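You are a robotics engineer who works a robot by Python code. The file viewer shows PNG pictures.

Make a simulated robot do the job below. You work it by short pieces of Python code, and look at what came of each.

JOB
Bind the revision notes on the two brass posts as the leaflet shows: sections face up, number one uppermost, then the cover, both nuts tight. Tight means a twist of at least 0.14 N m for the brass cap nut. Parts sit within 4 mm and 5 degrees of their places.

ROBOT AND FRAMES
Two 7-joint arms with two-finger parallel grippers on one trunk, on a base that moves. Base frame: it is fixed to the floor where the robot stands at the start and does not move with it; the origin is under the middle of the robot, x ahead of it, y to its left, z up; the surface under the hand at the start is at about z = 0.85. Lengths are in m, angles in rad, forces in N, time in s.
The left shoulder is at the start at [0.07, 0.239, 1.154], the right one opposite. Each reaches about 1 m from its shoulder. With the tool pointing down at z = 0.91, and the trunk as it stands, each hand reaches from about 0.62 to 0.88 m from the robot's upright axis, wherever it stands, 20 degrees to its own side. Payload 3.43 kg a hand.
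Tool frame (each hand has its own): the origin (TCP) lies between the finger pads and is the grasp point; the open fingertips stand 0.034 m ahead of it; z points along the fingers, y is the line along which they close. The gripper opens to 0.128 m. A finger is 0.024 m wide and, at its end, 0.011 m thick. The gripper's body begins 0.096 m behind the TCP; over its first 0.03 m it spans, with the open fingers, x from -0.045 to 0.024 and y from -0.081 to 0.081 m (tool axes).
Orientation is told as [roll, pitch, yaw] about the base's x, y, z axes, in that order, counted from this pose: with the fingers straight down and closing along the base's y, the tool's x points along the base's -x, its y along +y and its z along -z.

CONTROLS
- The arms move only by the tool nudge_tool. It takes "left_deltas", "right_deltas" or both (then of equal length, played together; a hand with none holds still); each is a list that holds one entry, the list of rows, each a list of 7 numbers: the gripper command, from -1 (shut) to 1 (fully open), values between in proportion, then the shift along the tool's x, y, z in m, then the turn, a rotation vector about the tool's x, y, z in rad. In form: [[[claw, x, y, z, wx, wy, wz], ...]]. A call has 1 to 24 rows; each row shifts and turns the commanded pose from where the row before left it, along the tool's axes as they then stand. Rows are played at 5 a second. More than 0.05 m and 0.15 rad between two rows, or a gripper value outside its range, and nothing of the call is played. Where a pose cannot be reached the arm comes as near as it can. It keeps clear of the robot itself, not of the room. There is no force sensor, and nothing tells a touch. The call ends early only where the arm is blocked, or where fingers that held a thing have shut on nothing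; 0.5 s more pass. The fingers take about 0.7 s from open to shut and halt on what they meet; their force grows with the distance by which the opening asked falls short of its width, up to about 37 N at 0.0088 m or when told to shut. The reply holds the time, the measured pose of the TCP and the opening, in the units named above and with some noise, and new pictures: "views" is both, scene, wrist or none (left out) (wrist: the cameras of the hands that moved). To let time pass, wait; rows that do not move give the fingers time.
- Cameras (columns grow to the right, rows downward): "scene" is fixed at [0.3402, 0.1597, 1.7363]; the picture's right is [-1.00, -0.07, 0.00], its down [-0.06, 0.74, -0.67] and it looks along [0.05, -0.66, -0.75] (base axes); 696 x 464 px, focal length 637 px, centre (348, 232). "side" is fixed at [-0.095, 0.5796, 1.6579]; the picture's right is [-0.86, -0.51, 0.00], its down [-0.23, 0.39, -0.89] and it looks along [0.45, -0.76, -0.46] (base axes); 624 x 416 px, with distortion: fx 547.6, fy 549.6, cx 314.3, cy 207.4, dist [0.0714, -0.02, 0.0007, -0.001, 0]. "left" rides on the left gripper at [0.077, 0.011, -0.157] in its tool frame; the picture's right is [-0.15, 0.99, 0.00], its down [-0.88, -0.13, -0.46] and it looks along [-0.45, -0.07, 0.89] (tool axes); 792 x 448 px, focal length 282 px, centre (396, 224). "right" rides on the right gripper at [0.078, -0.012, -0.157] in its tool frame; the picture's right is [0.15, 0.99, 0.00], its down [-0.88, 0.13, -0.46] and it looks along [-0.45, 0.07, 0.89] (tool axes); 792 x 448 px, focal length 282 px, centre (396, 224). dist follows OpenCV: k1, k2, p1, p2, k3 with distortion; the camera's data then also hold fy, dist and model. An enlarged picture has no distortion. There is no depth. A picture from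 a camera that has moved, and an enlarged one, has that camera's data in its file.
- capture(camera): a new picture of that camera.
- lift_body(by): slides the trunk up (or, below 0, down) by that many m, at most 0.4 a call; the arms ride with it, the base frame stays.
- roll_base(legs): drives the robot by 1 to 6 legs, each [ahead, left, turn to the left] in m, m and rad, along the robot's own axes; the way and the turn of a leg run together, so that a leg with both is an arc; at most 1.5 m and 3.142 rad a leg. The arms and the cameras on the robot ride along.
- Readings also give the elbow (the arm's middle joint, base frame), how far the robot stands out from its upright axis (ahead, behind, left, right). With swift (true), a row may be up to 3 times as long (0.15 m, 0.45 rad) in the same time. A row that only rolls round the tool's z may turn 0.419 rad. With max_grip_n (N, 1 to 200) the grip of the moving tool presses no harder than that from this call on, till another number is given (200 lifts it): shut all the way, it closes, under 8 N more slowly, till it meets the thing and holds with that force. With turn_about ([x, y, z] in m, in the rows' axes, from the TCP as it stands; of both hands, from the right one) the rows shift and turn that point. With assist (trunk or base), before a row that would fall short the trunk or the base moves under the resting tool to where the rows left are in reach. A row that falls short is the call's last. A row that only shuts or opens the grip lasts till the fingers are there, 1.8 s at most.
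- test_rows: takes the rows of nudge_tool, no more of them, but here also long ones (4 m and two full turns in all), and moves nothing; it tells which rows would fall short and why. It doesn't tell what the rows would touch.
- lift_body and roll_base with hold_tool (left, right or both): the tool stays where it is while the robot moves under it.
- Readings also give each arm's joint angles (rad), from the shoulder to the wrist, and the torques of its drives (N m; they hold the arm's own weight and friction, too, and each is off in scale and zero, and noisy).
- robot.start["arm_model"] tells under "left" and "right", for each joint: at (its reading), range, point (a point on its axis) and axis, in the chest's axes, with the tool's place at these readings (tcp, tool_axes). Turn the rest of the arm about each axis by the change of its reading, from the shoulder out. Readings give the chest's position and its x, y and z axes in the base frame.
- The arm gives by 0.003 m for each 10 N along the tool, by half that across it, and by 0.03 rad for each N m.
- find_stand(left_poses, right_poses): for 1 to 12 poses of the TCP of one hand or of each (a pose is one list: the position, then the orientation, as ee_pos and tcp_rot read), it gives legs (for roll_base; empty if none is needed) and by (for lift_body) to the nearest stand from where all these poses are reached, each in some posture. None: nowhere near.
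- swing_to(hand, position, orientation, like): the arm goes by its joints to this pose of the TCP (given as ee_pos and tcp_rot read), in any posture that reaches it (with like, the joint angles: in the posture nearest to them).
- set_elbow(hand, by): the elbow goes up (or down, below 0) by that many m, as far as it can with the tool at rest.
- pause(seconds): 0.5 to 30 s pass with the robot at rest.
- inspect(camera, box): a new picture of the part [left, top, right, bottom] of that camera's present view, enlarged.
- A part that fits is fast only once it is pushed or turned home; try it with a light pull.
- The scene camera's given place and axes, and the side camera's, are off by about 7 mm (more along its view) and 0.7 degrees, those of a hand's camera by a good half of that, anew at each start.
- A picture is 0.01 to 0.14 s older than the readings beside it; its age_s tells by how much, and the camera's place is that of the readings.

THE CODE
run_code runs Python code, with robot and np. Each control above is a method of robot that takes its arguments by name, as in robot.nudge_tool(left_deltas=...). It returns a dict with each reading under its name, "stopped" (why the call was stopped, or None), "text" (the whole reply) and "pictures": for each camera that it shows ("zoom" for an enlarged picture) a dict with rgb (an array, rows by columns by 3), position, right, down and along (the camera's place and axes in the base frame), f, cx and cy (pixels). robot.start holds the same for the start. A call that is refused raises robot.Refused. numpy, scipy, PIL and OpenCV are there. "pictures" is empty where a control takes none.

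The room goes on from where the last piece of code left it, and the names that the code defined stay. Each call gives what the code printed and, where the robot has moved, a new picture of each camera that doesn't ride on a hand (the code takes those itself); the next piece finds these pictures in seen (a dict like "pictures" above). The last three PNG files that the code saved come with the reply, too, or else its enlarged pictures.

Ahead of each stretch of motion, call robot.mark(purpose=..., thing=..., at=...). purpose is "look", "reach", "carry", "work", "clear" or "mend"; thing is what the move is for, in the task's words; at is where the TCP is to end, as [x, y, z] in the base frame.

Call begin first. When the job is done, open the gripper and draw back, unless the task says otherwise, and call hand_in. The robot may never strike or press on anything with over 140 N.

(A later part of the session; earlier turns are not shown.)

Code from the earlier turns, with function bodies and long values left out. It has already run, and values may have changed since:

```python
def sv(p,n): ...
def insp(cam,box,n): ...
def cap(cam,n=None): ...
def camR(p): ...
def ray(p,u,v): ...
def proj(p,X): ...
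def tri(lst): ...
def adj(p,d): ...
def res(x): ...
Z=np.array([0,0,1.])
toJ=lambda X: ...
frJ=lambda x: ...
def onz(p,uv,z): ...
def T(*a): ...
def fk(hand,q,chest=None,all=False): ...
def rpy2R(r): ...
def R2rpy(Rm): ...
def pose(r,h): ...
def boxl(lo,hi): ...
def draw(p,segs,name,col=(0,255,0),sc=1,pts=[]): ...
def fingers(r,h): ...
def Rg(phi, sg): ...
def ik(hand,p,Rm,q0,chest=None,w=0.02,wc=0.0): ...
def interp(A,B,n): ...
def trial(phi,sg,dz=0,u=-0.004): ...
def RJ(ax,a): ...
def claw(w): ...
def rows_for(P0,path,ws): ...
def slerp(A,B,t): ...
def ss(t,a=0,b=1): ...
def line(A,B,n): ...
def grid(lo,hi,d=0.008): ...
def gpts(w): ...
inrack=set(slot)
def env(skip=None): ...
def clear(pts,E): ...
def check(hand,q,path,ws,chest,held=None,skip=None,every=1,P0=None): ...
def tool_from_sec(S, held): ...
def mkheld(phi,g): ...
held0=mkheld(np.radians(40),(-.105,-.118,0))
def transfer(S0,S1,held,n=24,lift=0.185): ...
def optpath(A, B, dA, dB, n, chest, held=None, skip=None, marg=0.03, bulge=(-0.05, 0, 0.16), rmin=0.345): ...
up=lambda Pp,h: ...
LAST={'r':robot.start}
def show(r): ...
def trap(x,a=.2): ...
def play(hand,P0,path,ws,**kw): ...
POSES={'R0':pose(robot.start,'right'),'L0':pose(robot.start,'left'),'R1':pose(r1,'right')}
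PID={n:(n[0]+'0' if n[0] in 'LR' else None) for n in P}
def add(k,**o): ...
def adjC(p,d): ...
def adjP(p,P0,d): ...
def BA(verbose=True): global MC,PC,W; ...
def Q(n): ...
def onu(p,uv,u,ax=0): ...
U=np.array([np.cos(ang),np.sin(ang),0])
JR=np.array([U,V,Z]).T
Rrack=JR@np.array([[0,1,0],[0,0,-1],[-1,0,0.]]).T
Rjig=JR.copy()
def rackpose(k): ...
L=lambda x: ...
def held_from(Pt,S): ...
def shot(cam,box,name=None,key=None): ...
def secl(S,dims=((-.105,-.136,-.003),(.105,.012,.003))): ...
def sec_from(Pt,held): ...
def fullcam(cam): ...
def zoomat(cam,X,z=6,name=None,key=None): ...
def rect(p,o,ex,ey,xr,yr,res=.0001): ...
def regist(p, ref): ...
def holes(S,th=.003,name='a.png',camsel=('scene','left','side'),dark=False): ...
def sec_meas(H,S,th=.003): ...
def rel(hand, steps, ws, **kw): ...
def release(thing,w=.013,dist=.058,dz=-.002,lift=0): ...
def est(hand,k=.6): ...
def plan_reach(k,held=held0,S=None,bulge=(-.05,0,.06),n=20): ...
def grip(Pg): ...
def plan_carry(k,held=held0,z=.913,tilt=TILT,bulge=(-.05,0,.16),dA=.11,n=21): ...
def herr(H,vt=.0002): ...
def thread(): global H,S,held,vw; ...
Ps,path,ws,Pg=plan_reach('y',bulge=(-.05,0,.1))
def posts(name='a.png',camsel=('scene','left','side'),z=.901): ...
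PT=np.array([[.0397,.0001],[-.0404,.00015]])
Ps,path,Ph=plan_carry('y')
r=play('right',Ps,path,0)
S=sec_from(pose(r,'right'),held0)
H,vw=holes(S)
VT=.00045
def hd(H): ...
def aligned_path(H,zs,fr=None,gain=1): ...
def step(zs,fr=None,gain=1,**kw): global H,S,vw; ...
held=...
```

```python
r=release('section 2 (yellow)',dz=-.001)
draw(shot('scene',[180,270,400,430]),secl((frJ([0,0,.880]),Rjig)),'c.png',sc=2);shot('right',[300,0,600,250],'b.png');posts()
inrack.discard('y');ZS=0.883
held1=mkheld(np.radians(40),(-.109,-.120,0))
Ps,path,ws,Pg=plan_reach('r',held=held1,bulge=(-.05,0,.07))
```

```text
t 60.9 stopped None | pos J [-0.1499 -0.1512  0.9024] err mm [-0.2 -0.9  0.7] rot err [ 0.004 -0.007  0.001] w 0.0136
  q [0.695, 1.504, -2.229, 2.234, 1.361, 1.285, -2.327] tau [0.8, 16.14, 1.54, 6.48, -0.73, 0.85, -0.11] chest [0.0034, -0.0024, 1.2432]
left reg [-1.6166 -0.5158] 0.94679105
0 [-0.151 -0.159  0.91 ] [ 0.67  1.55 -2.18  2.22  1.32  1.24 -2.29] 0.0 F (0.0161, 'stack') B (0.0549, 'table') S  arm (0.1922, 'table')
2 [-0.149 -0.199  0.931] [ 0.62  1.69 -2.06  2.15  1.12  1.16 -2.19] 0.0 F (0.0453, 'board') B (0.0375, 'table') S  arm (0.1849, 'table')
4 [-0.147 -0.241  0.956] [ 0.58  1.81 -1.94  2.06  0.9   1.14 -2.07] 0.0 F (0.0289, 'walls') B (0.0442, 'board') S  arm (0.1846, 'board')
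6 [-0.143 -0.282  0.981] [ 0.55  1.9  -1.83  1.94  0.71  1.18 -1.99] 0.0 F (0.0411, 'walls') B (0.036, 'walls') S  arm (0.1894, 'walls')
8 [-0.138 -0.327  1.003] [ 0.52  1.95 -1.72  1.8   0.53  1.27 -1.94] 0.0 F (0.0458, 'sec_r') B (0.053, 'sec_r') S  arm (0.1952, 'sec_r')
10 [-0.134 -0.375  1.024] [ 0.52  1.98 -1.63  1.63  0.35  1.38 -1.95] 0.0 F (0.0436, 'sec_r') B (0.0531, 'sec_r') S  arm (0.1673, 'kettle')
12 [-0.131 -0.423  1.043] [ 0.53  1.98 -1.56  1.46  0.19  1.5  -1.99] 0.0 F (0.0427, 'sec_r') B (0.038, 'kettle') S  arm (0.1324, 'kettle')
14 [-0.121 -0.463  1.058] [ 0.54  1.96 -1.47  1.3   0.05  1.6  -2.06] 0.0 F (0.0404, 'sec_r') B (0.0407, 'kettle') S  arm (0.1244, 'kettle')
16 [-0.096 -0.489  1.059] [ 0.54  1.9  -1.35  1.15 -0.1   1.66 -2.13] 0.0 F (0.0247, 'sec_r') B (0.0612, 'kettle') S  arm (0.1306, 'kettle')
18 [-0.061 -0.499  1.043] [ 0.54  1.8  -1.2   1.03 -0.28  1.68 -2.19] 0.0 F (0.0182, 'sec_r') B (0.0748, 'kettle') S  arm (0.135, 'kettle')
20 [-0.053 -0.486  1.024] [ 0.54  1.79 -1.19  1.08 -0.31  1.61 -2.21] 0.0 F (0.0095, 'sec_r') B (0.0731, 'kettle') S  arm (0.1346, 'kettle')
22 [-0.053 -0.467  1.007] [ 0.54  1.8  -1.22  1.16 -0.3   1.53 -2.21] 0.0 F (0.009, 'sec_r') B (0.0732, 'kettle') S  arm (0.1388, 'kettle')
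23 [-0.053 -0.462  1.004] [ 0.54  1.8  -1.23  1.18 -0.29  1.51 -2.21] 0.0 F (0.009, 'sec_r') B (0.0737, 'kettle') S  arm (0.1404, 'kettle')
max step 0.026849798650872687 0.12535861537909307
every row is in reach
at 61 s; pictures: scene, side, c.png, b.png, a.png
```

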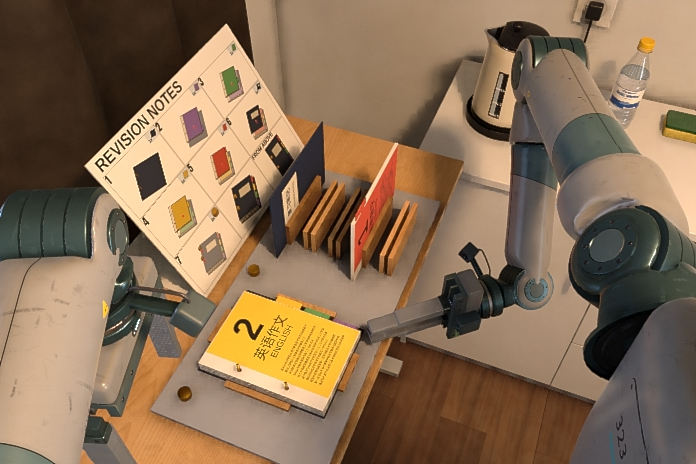

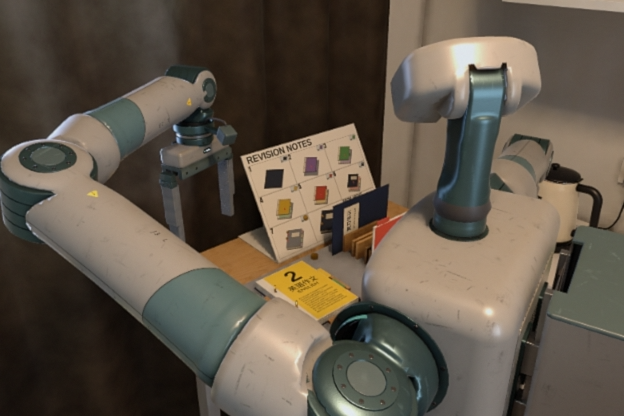

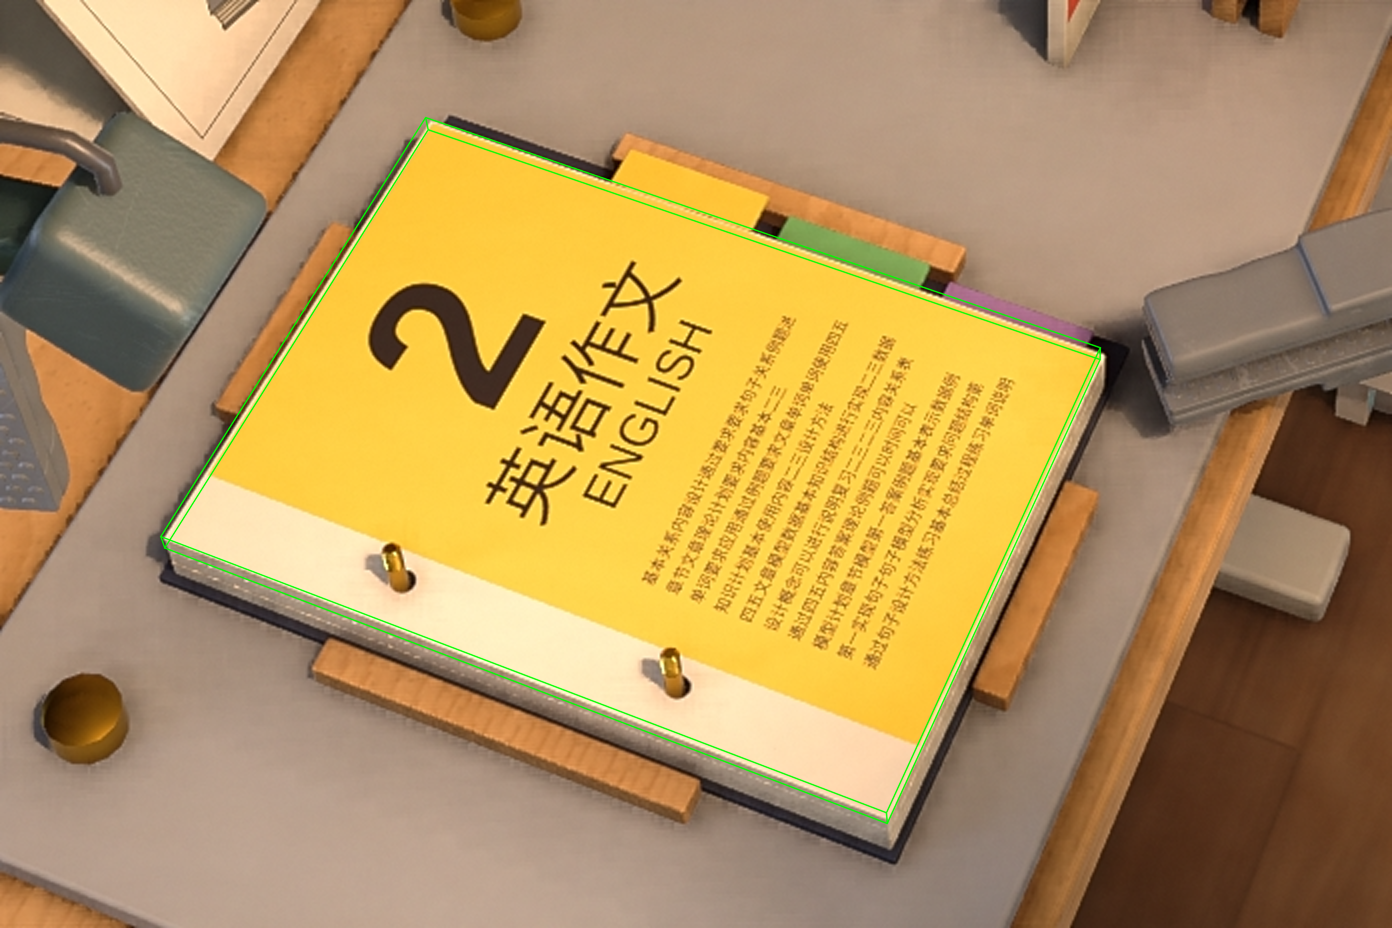

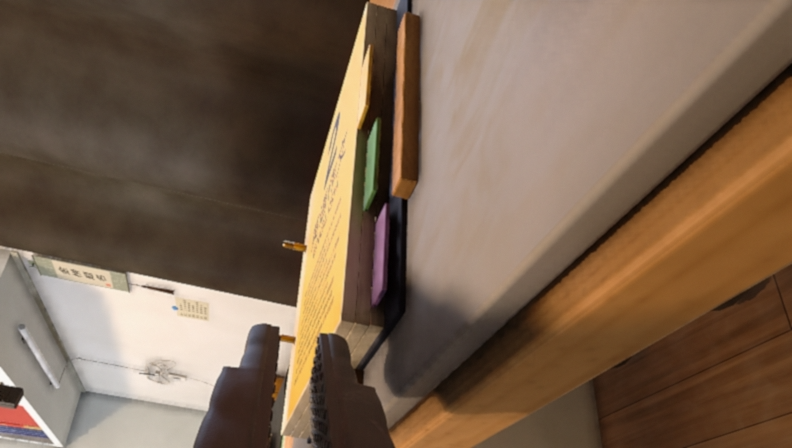

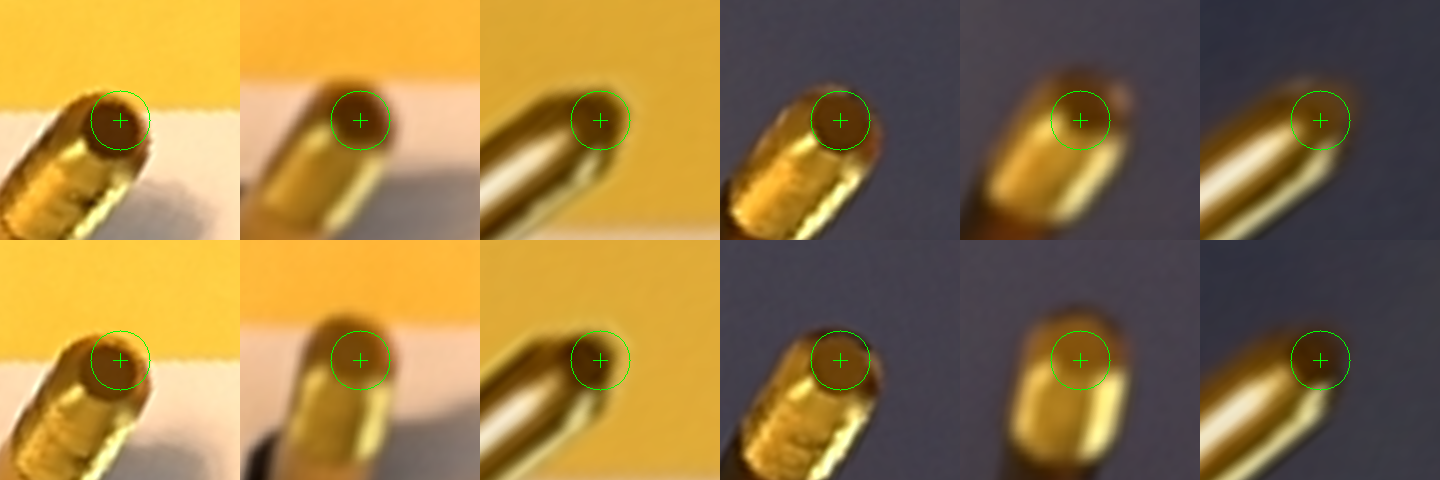

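```python
_env=env
def env(skip=None):
    E=_env(skip);E['kettle']=((-.36,-.96,.8),(-.05,-.74,1.105));return E
Ps,path,ws,Pg=plan_reach('r',held=held1,bulge=(-.04,0,.10))
```

```text
0 [-0.151 -0.159  0.911] [ 0.67  1.55 -2.17  2.22  1.32  1.24 -2.29] 0.0 F (0.0164, 'stack') B (0.0548, 'table') S  arm (0.1923, 'table')
2 [-0.148 -0.196  0.939] [ 0.63  1.7  -2.05  2.16  1.11  1.15 -2.18] 0.0 F (0.0499, 'stack') B (0.0386, 'table') S  arm (0.1858, 'table')
4 [-0.144 -0.236  0.971] [ 0.59  1.84 -1.92  2.08  0.89  1.13 -2.06] 0.0 F (0.0402, 'walls') B (0.0451, 'walls') S  arm (0.1849, 'walls')
6 [-0.14  -0.276  1.001] [ 0.56  1.93 -1.8   1.98  0.7   1.18 -1.96] 0.0 F (0.0469, 'sec_r') B (0.0481, 'walls') S  arm (0.1931, 'walls')
8 [-0.133 -0.319  1.029] [ 0.54  1.99 -1.69  1.84  0.52  1.27 -1.91] 0.0 F (0.0409, 'sec_r') B (0.0471, 'sec_r') S  arm (0.1915, 'sec_r')
10 [-0.122 -0.364  1.056] [ 0.53  2.02 -1.57  1.67  0.35  1.38 -1.89] 0.0 F (0.0368, 'sec_r') B (0.0461, 'sec_r') S  arm (0.1566, 'kettle')
12 [-0.106 -0.408  1.079] [ 0.54  2.01 -1.46  1.49  0.2   1.5  -1.91] 0.0 F (0.037, 'sec_r') B (0.0326, 'kettle') S  arm (0.1276, 'kettle')
14 [-0.086 -0.445  1.092] [ 0.54  1.96 -1.34  1.3   0.04  1.6  -1.95] 0.0 F (0.0369, 'sec_r') B (0.041, 'kettle') S  arm (0.1231, 'kettle')
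16 [-0.067 -0.476  1.081] [ 0.53  1.88 -1.23  1.13 -0.13  1.67 -2.04] 0.0 F (0.0273, 'sec_r') B (0.0552, 'kettle') S  arm (0.1207, 'kettle')
18 [-0.055 -0.497  1.048] [ 0.52  1.8  -1.16  1.02 -0.29  1.68 -2.17] 0.0 F (0.0197, 'sec_r') B (0.047, 'kettle') S  arm (0.1074, 'kettle')
20 [-0.053 -0.486  1.024] [ 0.52  1.79 -1.18  1.08 -0.3   1.61 -2.21] 0.0 F (0.0095, 'sec_r') B (0.0411, 'kettle') S  arm (0.1017, 'kettle')
22 [-0.053 -0.467  1.007] [ 0.53  1.8  -1.21  1.16 -0.29  1.53 -2.21] 0.0 F (0.009, 'sec_r') B (0.0413, 'kettle') S  arm (0.1073, 'kettle')
23 [-0.053 -0.462  1.004] [ 0.53  1.8  -1.22  1.18 -0.29  1.51 -2.21] 0.0 F (0.009, 'sec_r') B (0.0424, 'kettle') S  arm (0.1095, 'kettle')
max step 0.027035104013209823 0.12340734063324402
every row is in reach
at 61 s; pictures: scene, side
```

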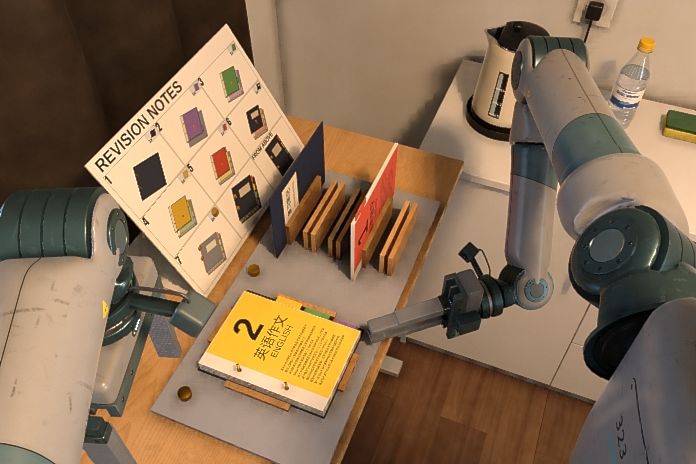

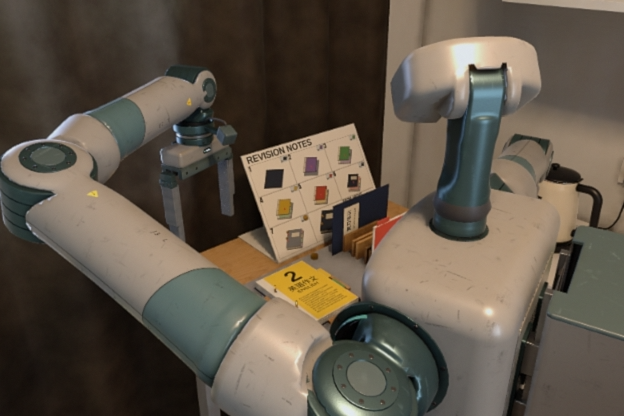

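```python
robot.mark(purpose='reach',thing='section 1 (red)',at=L(Pg[0]))
r=play('right',Ps,path,ws)
draw(shot('right',[320,60,480,250]),secl(rackpose('r')),'a.png')
POSES['R2']=pose(r,'right');shot('right',[440,10,640,270],'c.png','R2c');PID['R2c']='R2'
if r['stopped'] is None and np.linalg.norm(pose(r,'right')[0]-path[-1][0])<.004:
    r=grip(Pg);draw(zoomat('scene',Pg[0],5),secl(rackpose('r')),'b.png')
    Ps,path,Ph=plan_carry('r',held=held1,tilt=np.radians(5.5))
```

```text
t 66.1 stopped None | pos J [-0.0523 -0.4613  1.0041] err mm [0.3 0.6 0.5] rot err [-0.002 -0.001 -0.002] w 0.0256
  q [0.621, 1.813, -1.281, 1.213, -0.314, 1.501, -2.19] tau [1.86, 25.65, 6.71, -1.35, 0.7, 0.31, 0.05] chest [0.0036, -0.0029, 1.2434]
t 67.8 stopped None | pos J [-0.0539 -0.4508  0.9934] err mm [-1.3 -0.3 -0.6] rot err [-0.002 -0.002 -0.003] w 0.0055
  q [0.62, 1.812, -1.295, 1.251, -0.307, 1.457, -2.194] tau [1.77, 25.88, 6.48, -1.1, 0.48, 0.34, 0.07] chest [0.0036, -0.0028, 1.2435]
0 [-0.053 -0.451  1.002] [ 0.62  1.81 -1.28  1.23 -0.32  1.48 -2.18] 0.0 F (0.0601, 'walls') B (0.0471, 'kettle') S (-0.025, 'walls') arm (0.119, 'kettle')
2 [-0.053 -0.451  1.056] [ 0.63  1.87 -1.19  1.26 -0.34  1.54 -2.09] 0.0 F (0.1129, 'walls') B (0.0888, 'kettle') S (0.0105, 'walls') arm (0.1494, 'kettle')
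4 [-0.058 -0.43   1.082] [ 0.63  1.91 -1.19  1.33 -0.25  1.53 -1.98] 0.0 F (0.1351, 'sec_c') B (0.1019, 'kettle') S (0.0375, 'walls') arm (0.1661, 'kettle')
6 [-0.067 -0.397  1.074] [ 0.64  1.94 -1.29  1.45 -0.11  1.44 -1.88] 0.0 F (0.1313, 'walls') B (0.074, 'kettle') S (0.0335, 'walls') arm (0.1641, 'kettle')
8 [-0.077 -0.365  1.066] [ 0.65  1.97 -1.38  1.58  0.03  1.33 -1.82] 0.0 F (0.1242, 'walls') B (0.0779, 'kettle') S (0.032, 'walls') arm (0.1731, 'kettle')
10 [-0.086 -0.331  1.057] [ 0.66  1.99 -1.47  1.72  0.18  1.22 -1.78] 0.0 F (0.1159, 'walls') B (0.1087, 'walls') S (0.0327, 'walls') arm (0.1943, 'kettle')
12 [-0.095 -0.294  1.041] [ 0.68  1.99 -1.58  1.86  0.34  1.1  -1.77] 0.0 F (0.102, 'walls') B (0.0686, 'walls') S (0.0645, 'walls') arm (0.2173, 'walls')
14 [-0.105 -0.257  1.021] [ 0.7   1.97 -1.7   2.    0.54  0.99 -1.83] 0.0 F (0.0847, 'walls') B (0.0429, 'walls') S (0.0642, 'stack') arm (0.1841, 'walls')
16 [-0.114 -0.221  1.003] [ 0.73  1.92 -1.82  2.13  0.77  0.92 -1.95] 0.0 F (0.0736, 'walls') B (0.0398, 'walls') S (0.0605, 'stack') arm (0.1744, 'walls')
18 [-0.119 -0.189  0.986] [ 0.73  1.85 -1.92  2.23  1.02  0.9  -2.11] 0.0 F (0.0723, 'walls') B (0.0327, 'walls') S (0.0572, 'stack') arm (0.18, 'walls')
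20 [-0.117 -0.156  0.965] [ 0.69  1.73 -1.97  2.3   1.27  0.97 -2.26] 0.0 F (0.0626, 'stack') B (0.0413, 'board') S (0.0411, 'postN') arm (0.1826, 'walls')
22 [-0.11  -0.125  0.936] [ 0.62  1.57 -1.96  2.31  1.46  1.08 -2.36] 0.0 F (0.0321, 'stack') B (0.0208, 'table') S (0.0177, 'postN') arm (0.1712, 'table')
23 [-0.108 -0.119  0.925] [ 0.59  1.52 -1.94  2.3   1.49  1.11 -2.37] 0.0 F (0.0205, 'stack') B (0.0167, 'table') S (0.009, 'postF') arm (0.1653, 'table')
max step 0.03200000000000002 0.11866530475808923
every row is in reach
at 68 s; pictures: scene, side, a.png, c.png, b.png
```

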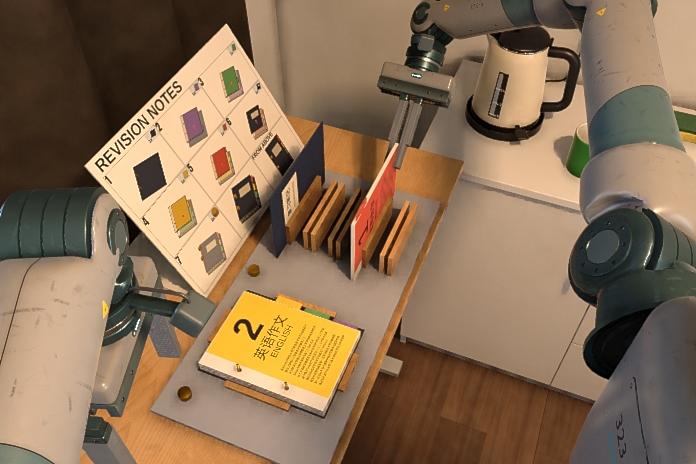

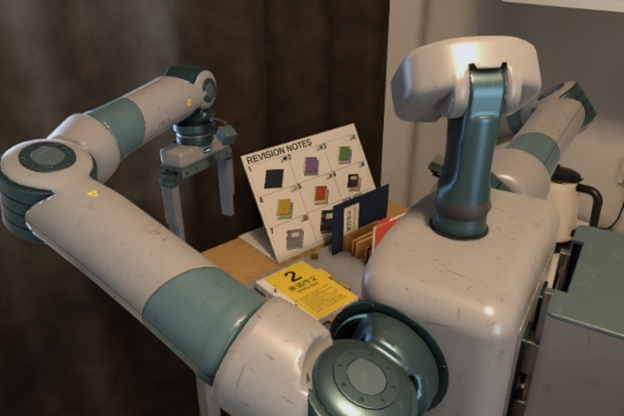

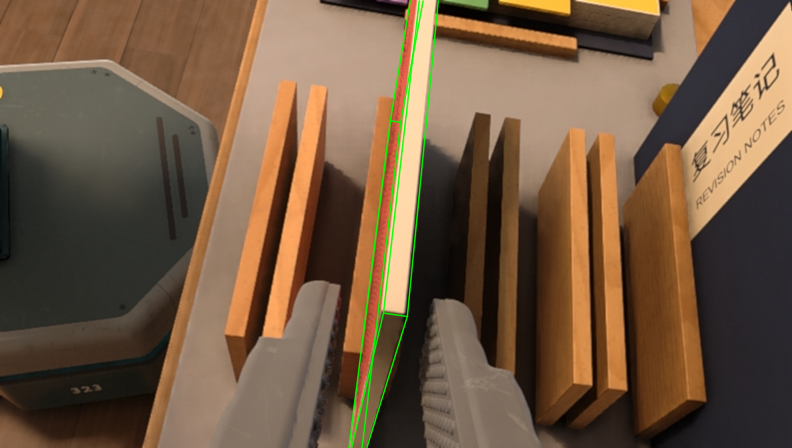

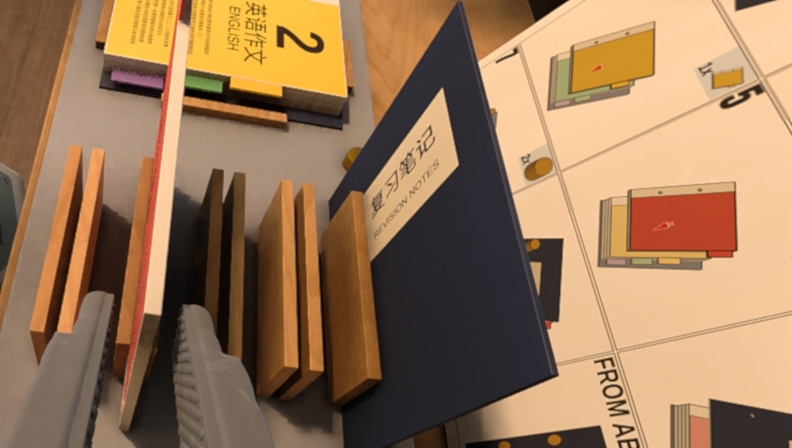

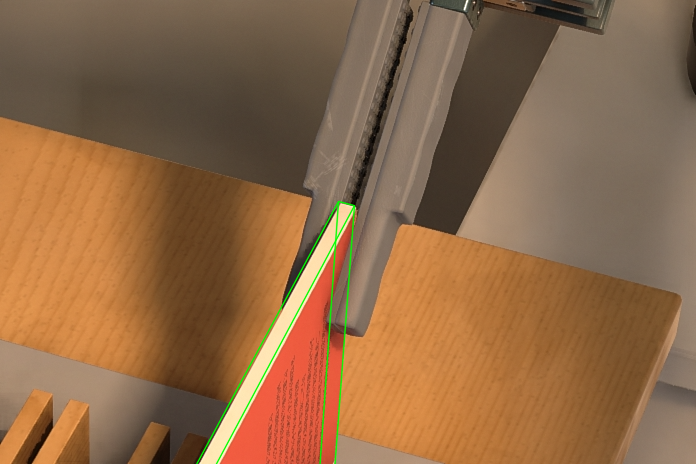

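```python
robot.mark(purpose='carry',thing='section 1 (red)',at=L(Ph[0]-Z*.018))
r=play('right',Ps,path,0)
S=sec_from(pose(r,'right'),held1);H,vw=holes(S);VT=.0005
print(hd(H)*1000)
if np.abs(hd(H)).max()<.005:
    held=held_from(pose(r,'right'),sec_meas(H,S));z0=toJ(H[0])[2]
    step([(z0+.909)/2,.909],[.7,1],.85)
```

```text
t 73.3 stopped None | pos J [-0.1103 -0.1171  0.9249] err mm [-1.8  1.8  0.4] rot err [-0.006  0.003  0.004] w 0.0055
  q [0.773, 1.525, -2.131, 2.318, 1.496, 1.122, -2.386] tau [2.64, 15.05, 3.23, 6.8, -1.19, 1.11, 0.0] chest [0.0036, -0.0022, 1.243]
left reg [-1.5855 -0.5621] 0.9453791
   1 scene [ 38.5   1.1 915.5] 57.3
   1 left [ 39.1   0.3 915.5] 54.1
   1 side [ 37.4   1.1 915.5] 53.0
hole 1 [ 39.5  -0.2 913.6] [[0.1, -1.9], [0.8, -0.4], [-0.3, 0.3]]
   -1 scene [-41.3   0.7 915.7] 57.2
   -1 left [-40.7  -0.4 915.8] 55.7
   -1 side [-42.7   0.7 915.7] 54.1
hole -1 [-40.5  -0.9 913.6] [[0.6, -2.3], [1.4, 0.0], [-0.3, 0.3]]
[[0.2192 0.8351]
 [0.1134 1.5328]]
t 74.1 stopped None | pos J [-0.1108 -0.1154  0.9205] err mm [ 0.3 -0.1  0.2] rot err [ 0.003 -0.004 -0.001] w 0.0055
  q [0.763, 1.506, -2.136, 2.313, 1.504, 1.148, -2.402] tau [2.51, 15.25, 2.81, 6.84, -1.05, 1.12, -0.06] chest [0.0038, -0.0022, 1.243]
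left reg [-0.6317 -1.8186] 0.94380236
   1 scene [ 39.5   0.6 910. ] 57.6
   1 left [ 39.7  -0.1 910.1] 54.4
   1 side [ 39.8  -0.1 910.1] 52.2
hole 1 [ 39.5   0.3 910.2] [[0.5, -1.7], [0.7, -0.2], [-0.3, 0.3]]
   -1 scene [-40.6   0.9 909.9] 57.9
   -1 left [-40.5   0.  910. ] 56.9
   -1 side [-40.5   0.3 910. ] 54.8
hole -1 [-40.6   0.4 909.9] [[0.7, -1.9], [1.3, 0.1], [-0.1, 0.2]]
to go mm [[0.21, 0.33], [0.16, 0.27]]
at 74 s; pictures: scene, side, a.png, b.png
```

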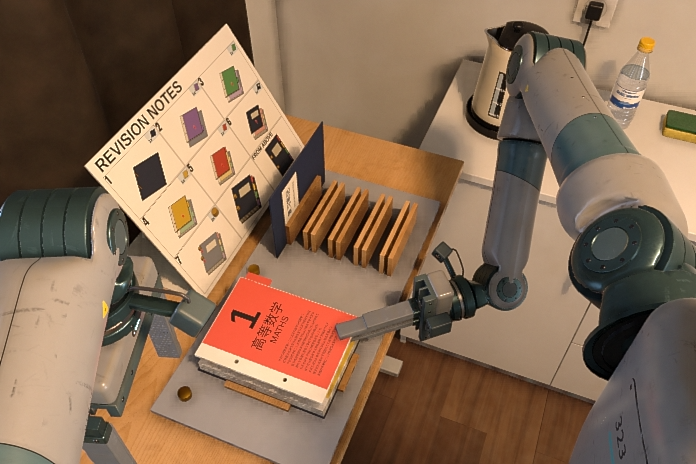

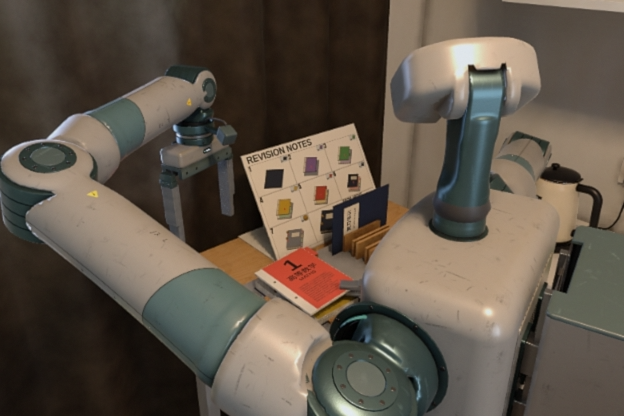

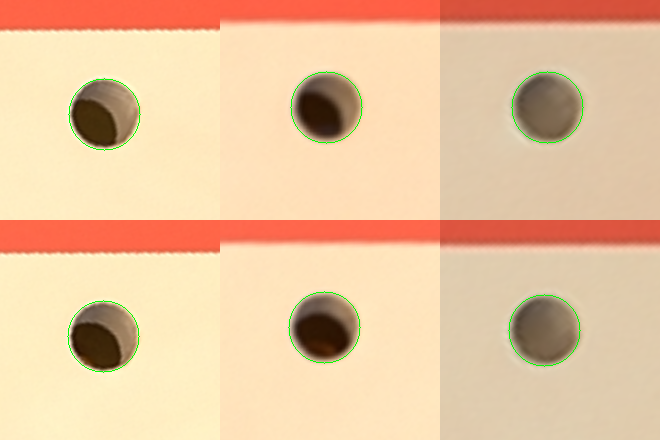

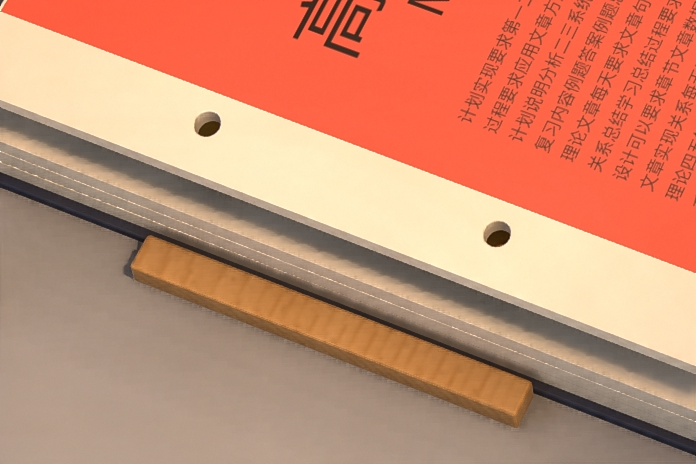

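```python
step([.908,.904,.901],gain=.3)
if np.abs(hd(H)).max()<.0006: step([.899,.897,.895],gain=.6)
shot('right',[300,60,520,260],'c.png');
```

```text
t 75.2 stopped None | pos J [-0.1097 -0.1158  0.9103] err mm [ 1.  -0.5 -1.1] rot err [ 0.     0.001 -0.   ] w 0.0055
  q [0.752, 1.484, -2.138, 2.288, 1.503, 1.164, -2.398] tau [2.65, 15.47, 3.05, 6.79, -1.11, 1.18, -0.02] chest [0.0037, -0.0022, 1.243]
left reg [-0.6329 -1.786 ] 0.9411956
   1 scene [ 40.3   0.3 899.6] 58.1
   1 left [ 40.4  -0.3 899.6] 53.3
   1 side [ 41.3  -0.6 899.7] 51.0
hole 1 [ 40.    0.4 900.7] [[0.3, -1.5], [0.7, -0.2], [-0.1, 0.2]]
   -1 scene [-39.8   0.8 899.6] 58.4
   -1 left [-39.9  -0.1 899.7] 54.4
   -1 side [-39.1  -0.2 899.7] 53.0
hole -1 [-40.    0.6 900.5] [[0.8, -2.1], [1.2, 0.1], [-0.2, 0.2]]
to go mm [[-0.3, 0.15], [-0.42, 0.01]]
t 76.1 stopped None | pos J [-0.109  -0.1152  0.906 ] err mm [0.9 0.6 1.3] rot err [-0.     0.    -0.001] w 0.0055
  q [0.745, 1.471, -2.138, 2.274, 1.501, 1.175, -2.395] tau [3.11, 14.86, 2.96, 6.72, -1.24, 1.12, 0.0] chest [0.0037, -0.0022, 1.243]
left reg [-0.617  -1.7784] 0.948405
   1 scene [ 40.9  -0.3 895.4] 28.1
   1 left [ 39.6  -0.  895.4] 23.2
   1 side [ 39.4   0.2 895.3] 24.6
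hole 1 [ 40.4  -0.5 894.6] [[2.4, 1.6], [-0.4, 1.6], [-0.1, -0.2]]
   -1 scene [-39.5  -0.1 895.5] 26.1
   -1 left [-40.4   0.2 895.4] 21.6
   -1 side [-40.7   0.5 895.4] 28.3
hole -1 [-39.9  -0.2 894.8] [[1.8, 1.6], [-0.3, 1.3], [0.0, -0.4]]
to go mm [[-0.72, 1.09], [-0.49, 0.83]]
at 76 s; pictures: scene, side, a.png, b.png, c.png
```

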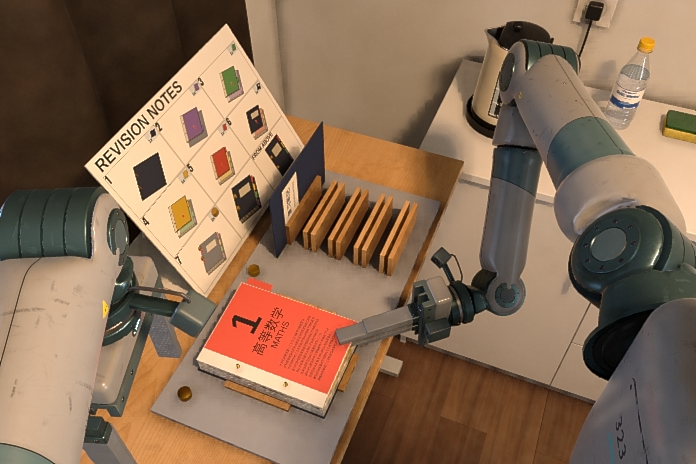

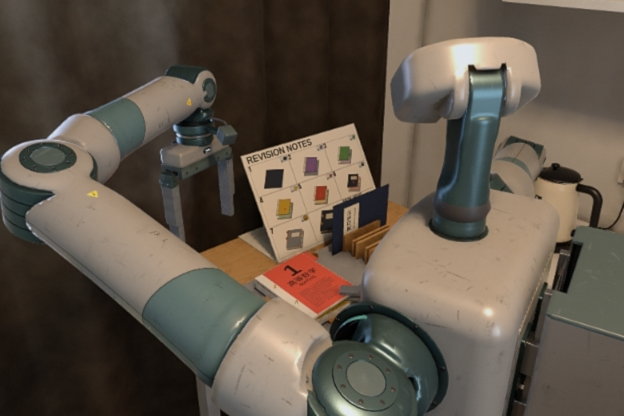

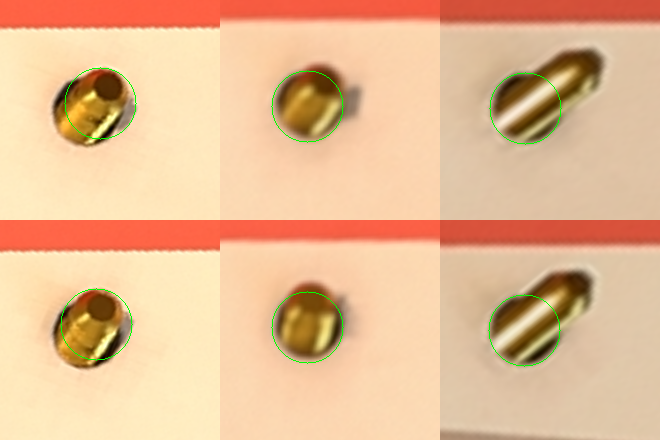

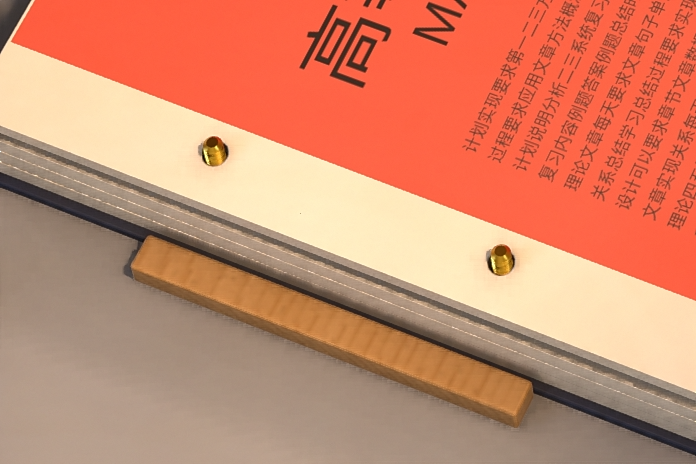

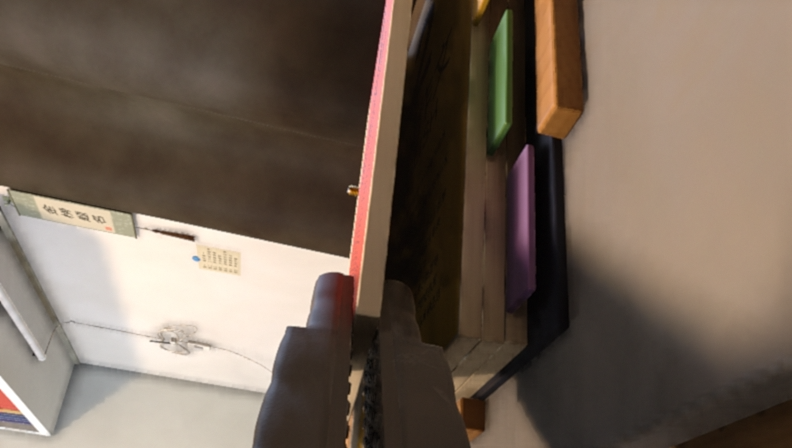

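```python
r=release('section 1 (red)',dz=0,dist=.054)
draw(shot('scene',[180,270,400,430]),secl((frJ([0,0,.886]),Rjig)),'c.png',sc=2);posts()
inrack.discard('r');ZS=0.889
CD=((-.1075,-.1365,-.00125),(.1075,.0145,.00125))
Sc=(frJ([.0921,-.3415,.862+.0145]),Rrack)
draw(shot('scene',[230,110,370,270]),secl(Sc,CD),'b.png',sc=2)
print(onu(Q('R2c'),(459,2),.0921),onu(Q('R2c'),(554,376),.0921),onu(Q('R2c'),(328,200),.0925))
```

```text
t 78.6 stopped None | pos J [-0.152  -0.1503  0.9054] err mm [-1.4 -0.7 -0.6] rot err [ 0.001  0.001 -0.   ] w 0.0134
  q [0.656, 1.525, -2.187, 2.258, 1.37, 1.264, -2.344] tau [0.6, 17.36, 1.56, 6.58, -0.83, 0.82, 0.03] chest [0.0034, -0.0022, 1.243]
left reg [-0.6679 -1.8038] 0.94869
[ 0.0921 -0.2302  1.0113] [ 0.0921 -0.448   1.0115] [ 0.0925 -0.2282  0.858 ]
at 79 s; pictures: scene, side, c.png, a.png, b.png
```

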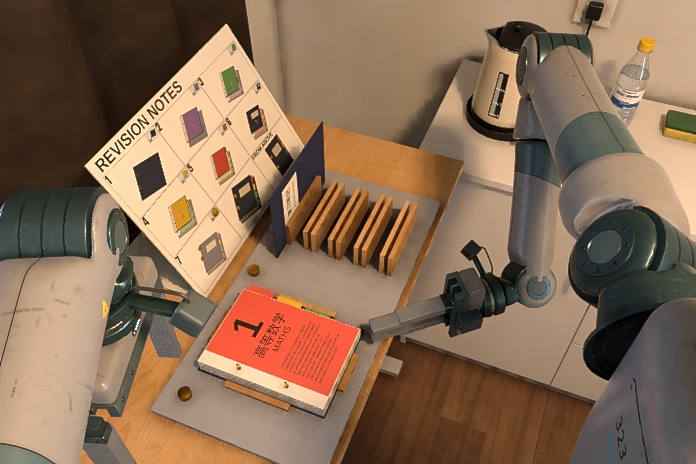

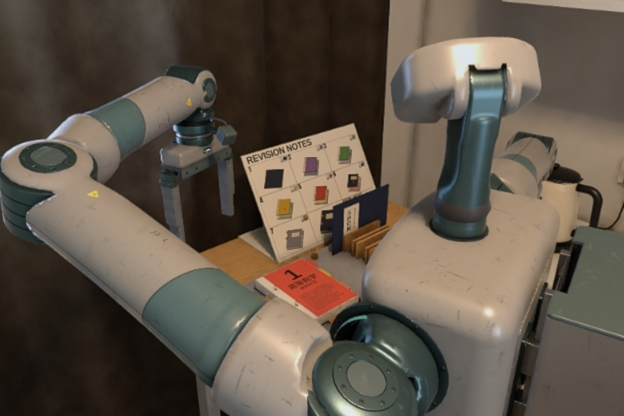

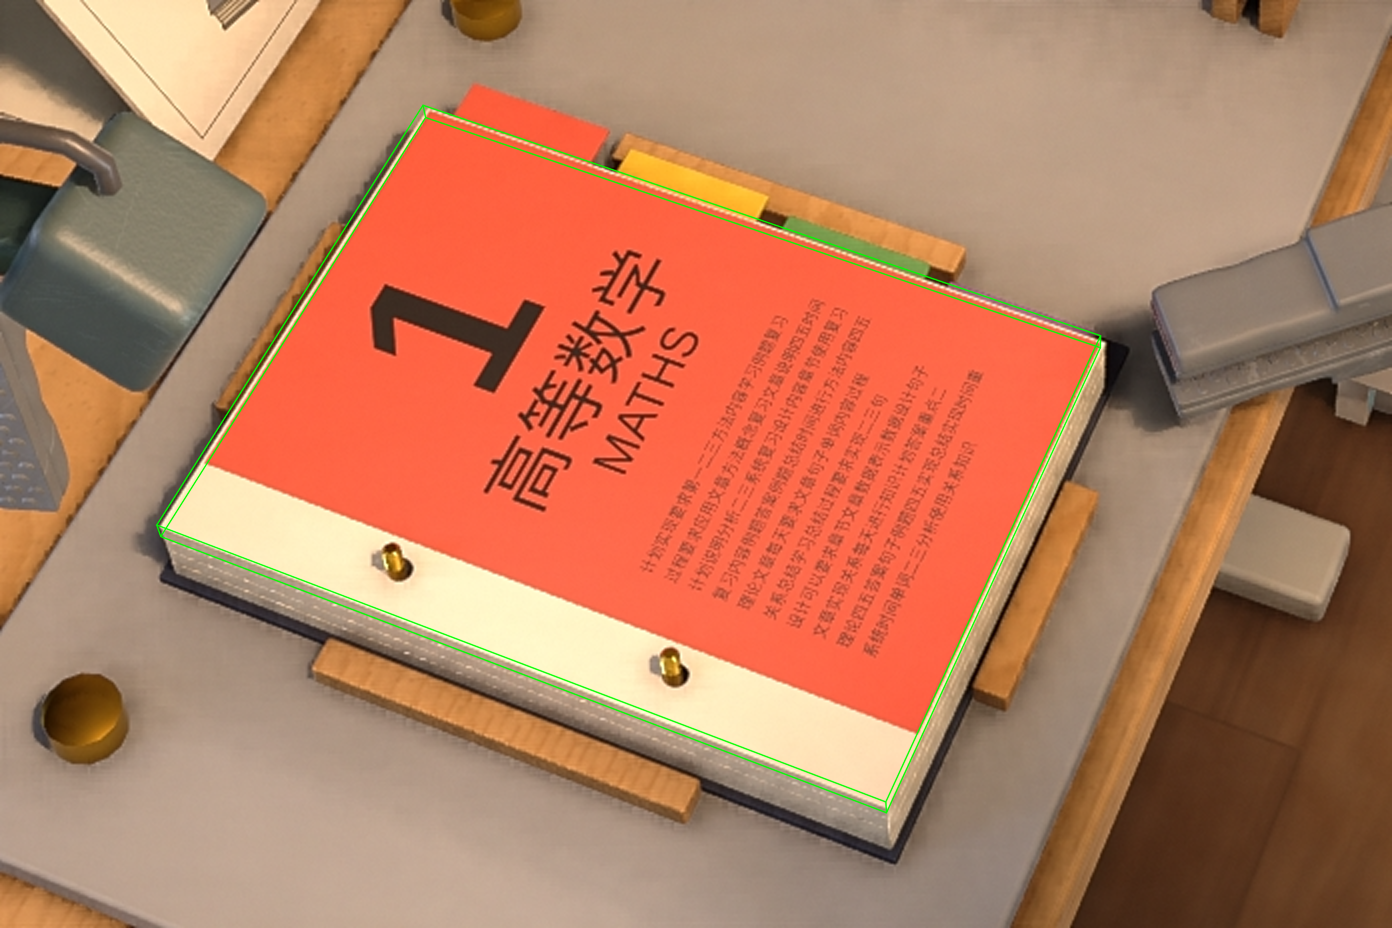

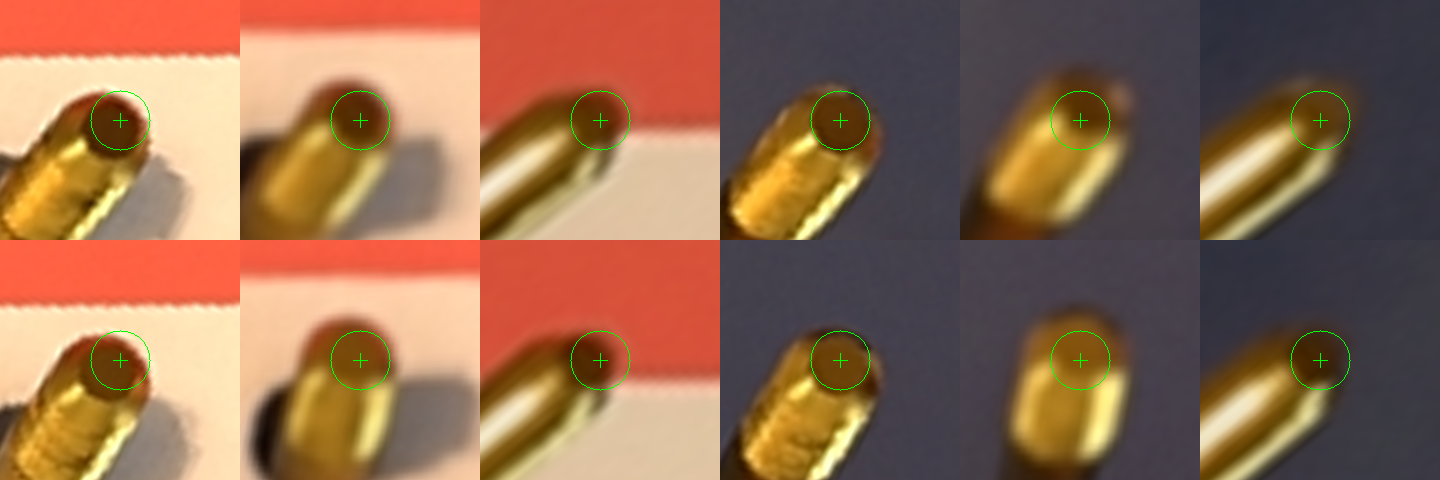

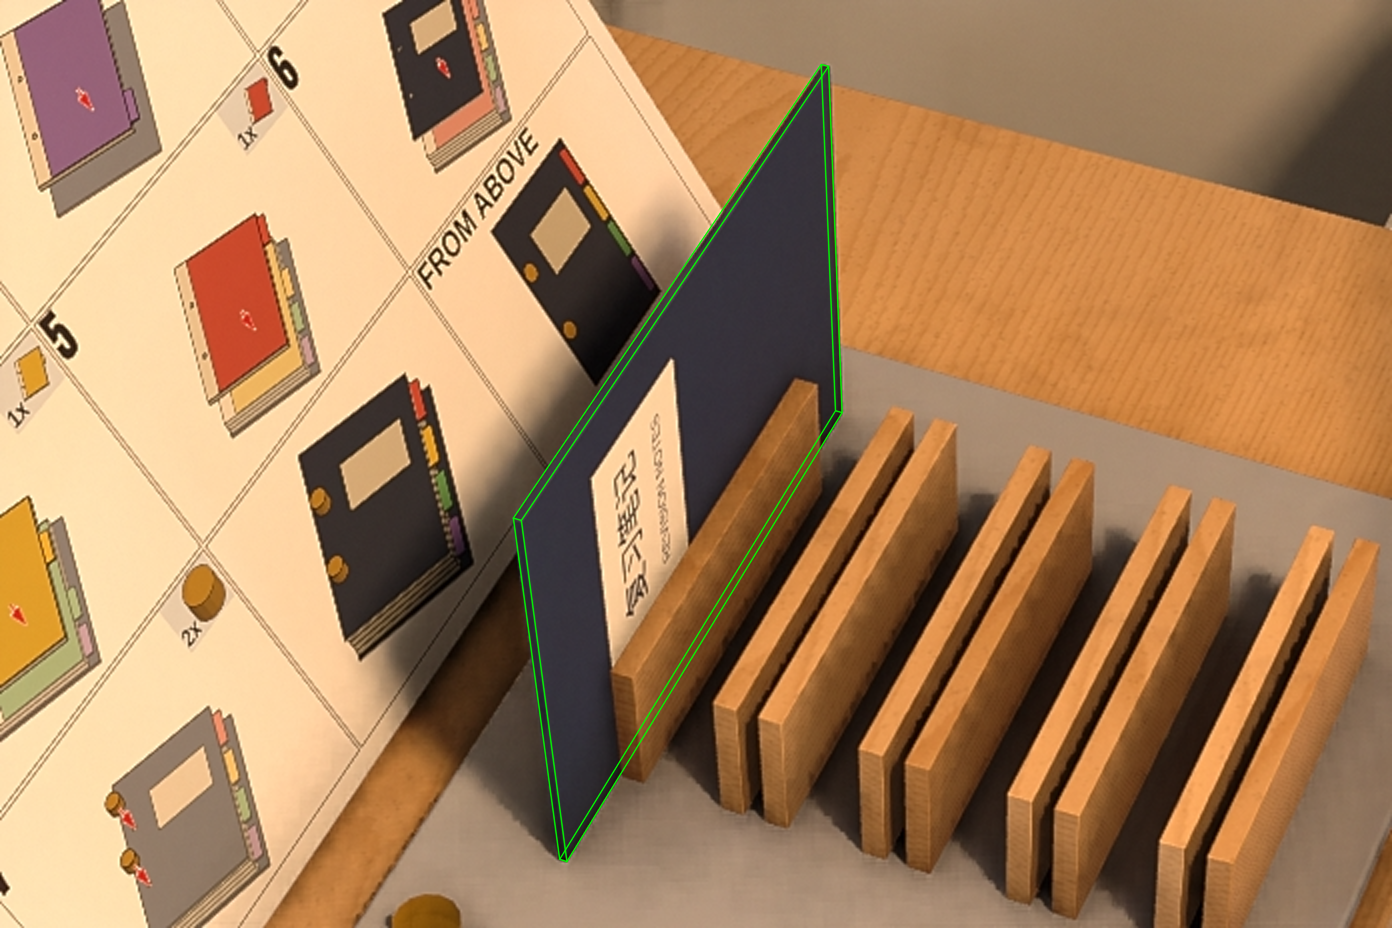

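```python
heldC=mkheld(np.radians(40),(-.092,-.141,0));TC=np.radians(12)
Sc=(frJ([.0923,-.3415,.862+.0145]),Rrack)
Pg=tool_from_sec(Sc,heldC);r=LAST['r'];Ps=est('right');ch=np.array(r['chest position'])
dd=JR@np.array([0,-.15,1]);dd/=np.linalg.norm(dd)
Ppre=(Pg[0]+dd*.055,Pg[1])
path=optpath(Ps,Ppre,Z*.025-U*.004,dd*.03,20,ch,None,None,marg=.035,bulge=(-.04,0,.08))+[(Pg[0]+dd*d,Pg[1]) for d in (.042,.029,.018,.012)]
ws=[r['right_width']]*3+[.026]*21
q=check('right',np.array(r['right_joint angles']),path,ws,ch,every=2,P0=Ps)
print(robot.test_rows(right_deltas=[rows_for(Ps,path,ws)])['text'])
print(robot.test_rows(right_deltas=[rows_for(Ps,path[1::2]+[Pg,up(Pg,.03),up(Pg,.062),up(Pg,.09)],.026)])['text'])
Pf=tool_from_sec((frJ([0,0,.894]),RJ('u',-TC)@Rjig),heldC)
check('right',np.array(r['right_joint angles']),[Pf,(Pf[0]+JR@[-.016,-.04,-.003],Pf[1])],.0135,ch,skip='c')
```

```text
0 [-0.15  -0.156  0.917] [ 0.64  1.57 -2.13  2.26  1.34  1.21 -2.32] 0.0 F (0.0148, 'stack') B (0.0559, 'table') S  arm (0.1972, 'table')
2 [-0.139 -0.185  0.948] [ 0.61  1.73 -2.    2.24  1.2   1.08 -2.22] 0.0 F (0.0432, 'stack') B (0.045, 'table') S  arm (0.194, 'table')
4 [-0.124 -0.215  0.979] [ 0.58  1.86 -1.84  2.17  0.99  0.99 -2.08] 0.0 F (0.0492, 'walls') B (0.0347, 'walls') S  arm (0.1823, 'walls')
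6 [-0.101 -0.246  1.006] [ 0.55  1.93 -1.67  2.06  0.77  0.99 -1.94] 0.0 F (0.0611, 'walls') B (0.0368, 'walls') S  arm (0.1734, 'walls')
8 [-0.072 -0.279  1.028] [ 0.51  1.95 -1.5   1.9   0.56  1.05 -1.81] 0.0 F (0.084, 'walls') B (0.0482, 'walls') S  arm (0.1897, 'walls')
10 [-0.039 -0.315  1.049] [ 0.48  1.93 -1.34  1.7   0.35  1.16 -1.73] 0.0 F (0.0929, 'sec_c') B (0.0847, 'walls') S  arm (0.2103, 'kettle')
12 [-0.007 -0.348  1.066] [ 0.47  1.87 -1.17  1.49  0.13  1.29 -1.68] 0.0 F (0.0693, 'sec_c') B (0.0646, 'sec_c') S  arm (0.1831, 'kettle')
14 [ 0.023 -0.378  1.08 ] [ 0.46  1.78 -0.97  1.27 -0.11  1.45 -1.66] 0.0 F (0.0497, 'sec_c') B (0.0679, 'sec_c') S  arm (0.1794, 'kettle')
16 [ 0.054 -0.409  1.086] [ 0.55  1.61 -0.71  1.03 -0.49  1.67 -1.64] 0.0 F (0.0322, 'sec_c') B (0.1001, 'sec_c') S  arm (0.1955, 'kettle')
18 [ 0.086 -0.437  1.08 ] [ 0.91  1.4  -0.68  0.74 -0.94  1.93 -1.74] 0.0 F (0.0254, 'sec_c') B (0.116, 'leaf6') S  arm (0.2073, 'kettle')
20 [ 0.092 -0.44   1.059] [ 0.95  1.37 -0.74  0.68 -0.98  1.93 -1.82] 0.0 F (0.0097, 'sec_c') B (0.0993, 'leaf6') S  arm (0.2034, 'kettle')
22 [ 0.092 -0.436  1.035] [ 0.91  1.37 -0.78  0.69 -0.93  1.88 -1.85] 0.0 F (0.0088, 'sec_c') B (0.0877, 'leaf5') S  arm (0.1956, 'kettle')
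23 [ 0.092 -0.435  1.029] [ 0.9   1.37 -0.79  0.69 -0.91  1.87 -1.86] 0.0 F (0.0088, 'sec_c') B (0.0844, 'leaf5') S  arm (0.1941, 'kettle')
max step 0.026240789651487868 0.11934112662711717
every row is in reach
every row is in reach
0 [-0.092 -0.138  0.923] [ 0.75  1.59 -2.03  2.29  1.54  1.   -2.4 ] 0.0 F (0.0079, 'stack') B (0.0101, 'board') S  arm (0.1615, 'table')
1 [-0.108 -0.178  0.92 ] [ 0.69  1.65 -2.03  2.24  1.41  1.05 -2.27] 0.0 F (0.0152, 'stack') B (0.0179, 'table') S  arm (0.1722, 'table')
at 79 s; pictures: scene, side
```

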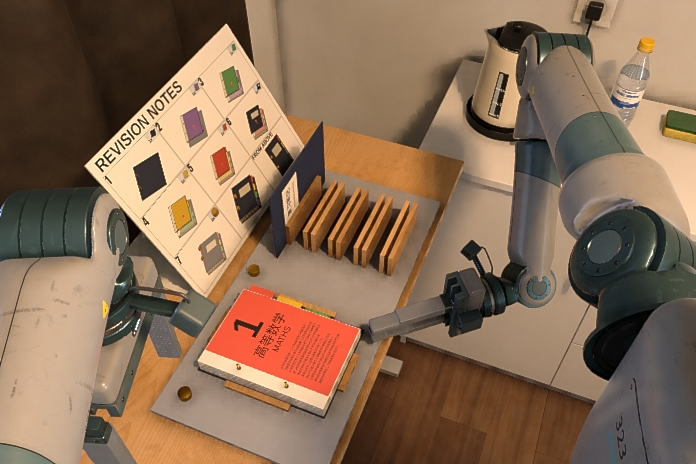

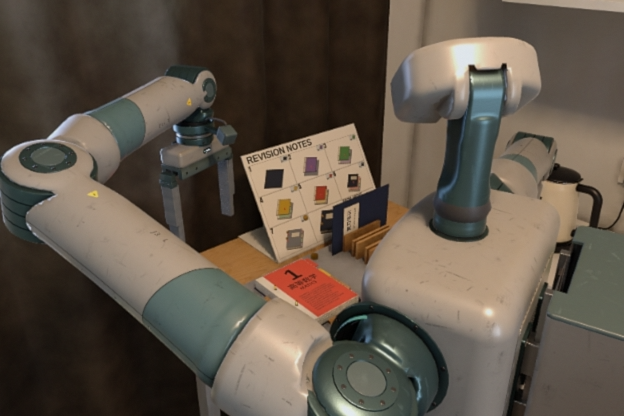

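```python
robot.mark(purpose='reach',thing='cover',at=L(Pg[0]))
r=play('right',Ps,path,ws)
draw(shot('right',[320,60,480,250]),secl(Sc,CD),'a.png');draw(zoomat('scene',Pg[0],5),secl(Sc,CD),'b.png')
```

```text
t 84.7 stopped None | pos J [ 0.0915 -0.4368  1.0291] err mm [-0.8 -1.5 -0.3] rot err [0.003 0.001 0.002] w 0.0262
  q [0.791, 1.382, -0.661, 0.742, -0.929, 1.861, -1.836] tau [9.71, 23.02, 6.61, 3.17, 0.85, 0.07, 0.06] chest [0.0034, -0.0043, 1.2428]
at 85 s; pictures: scene, side, a.png, b.png
```

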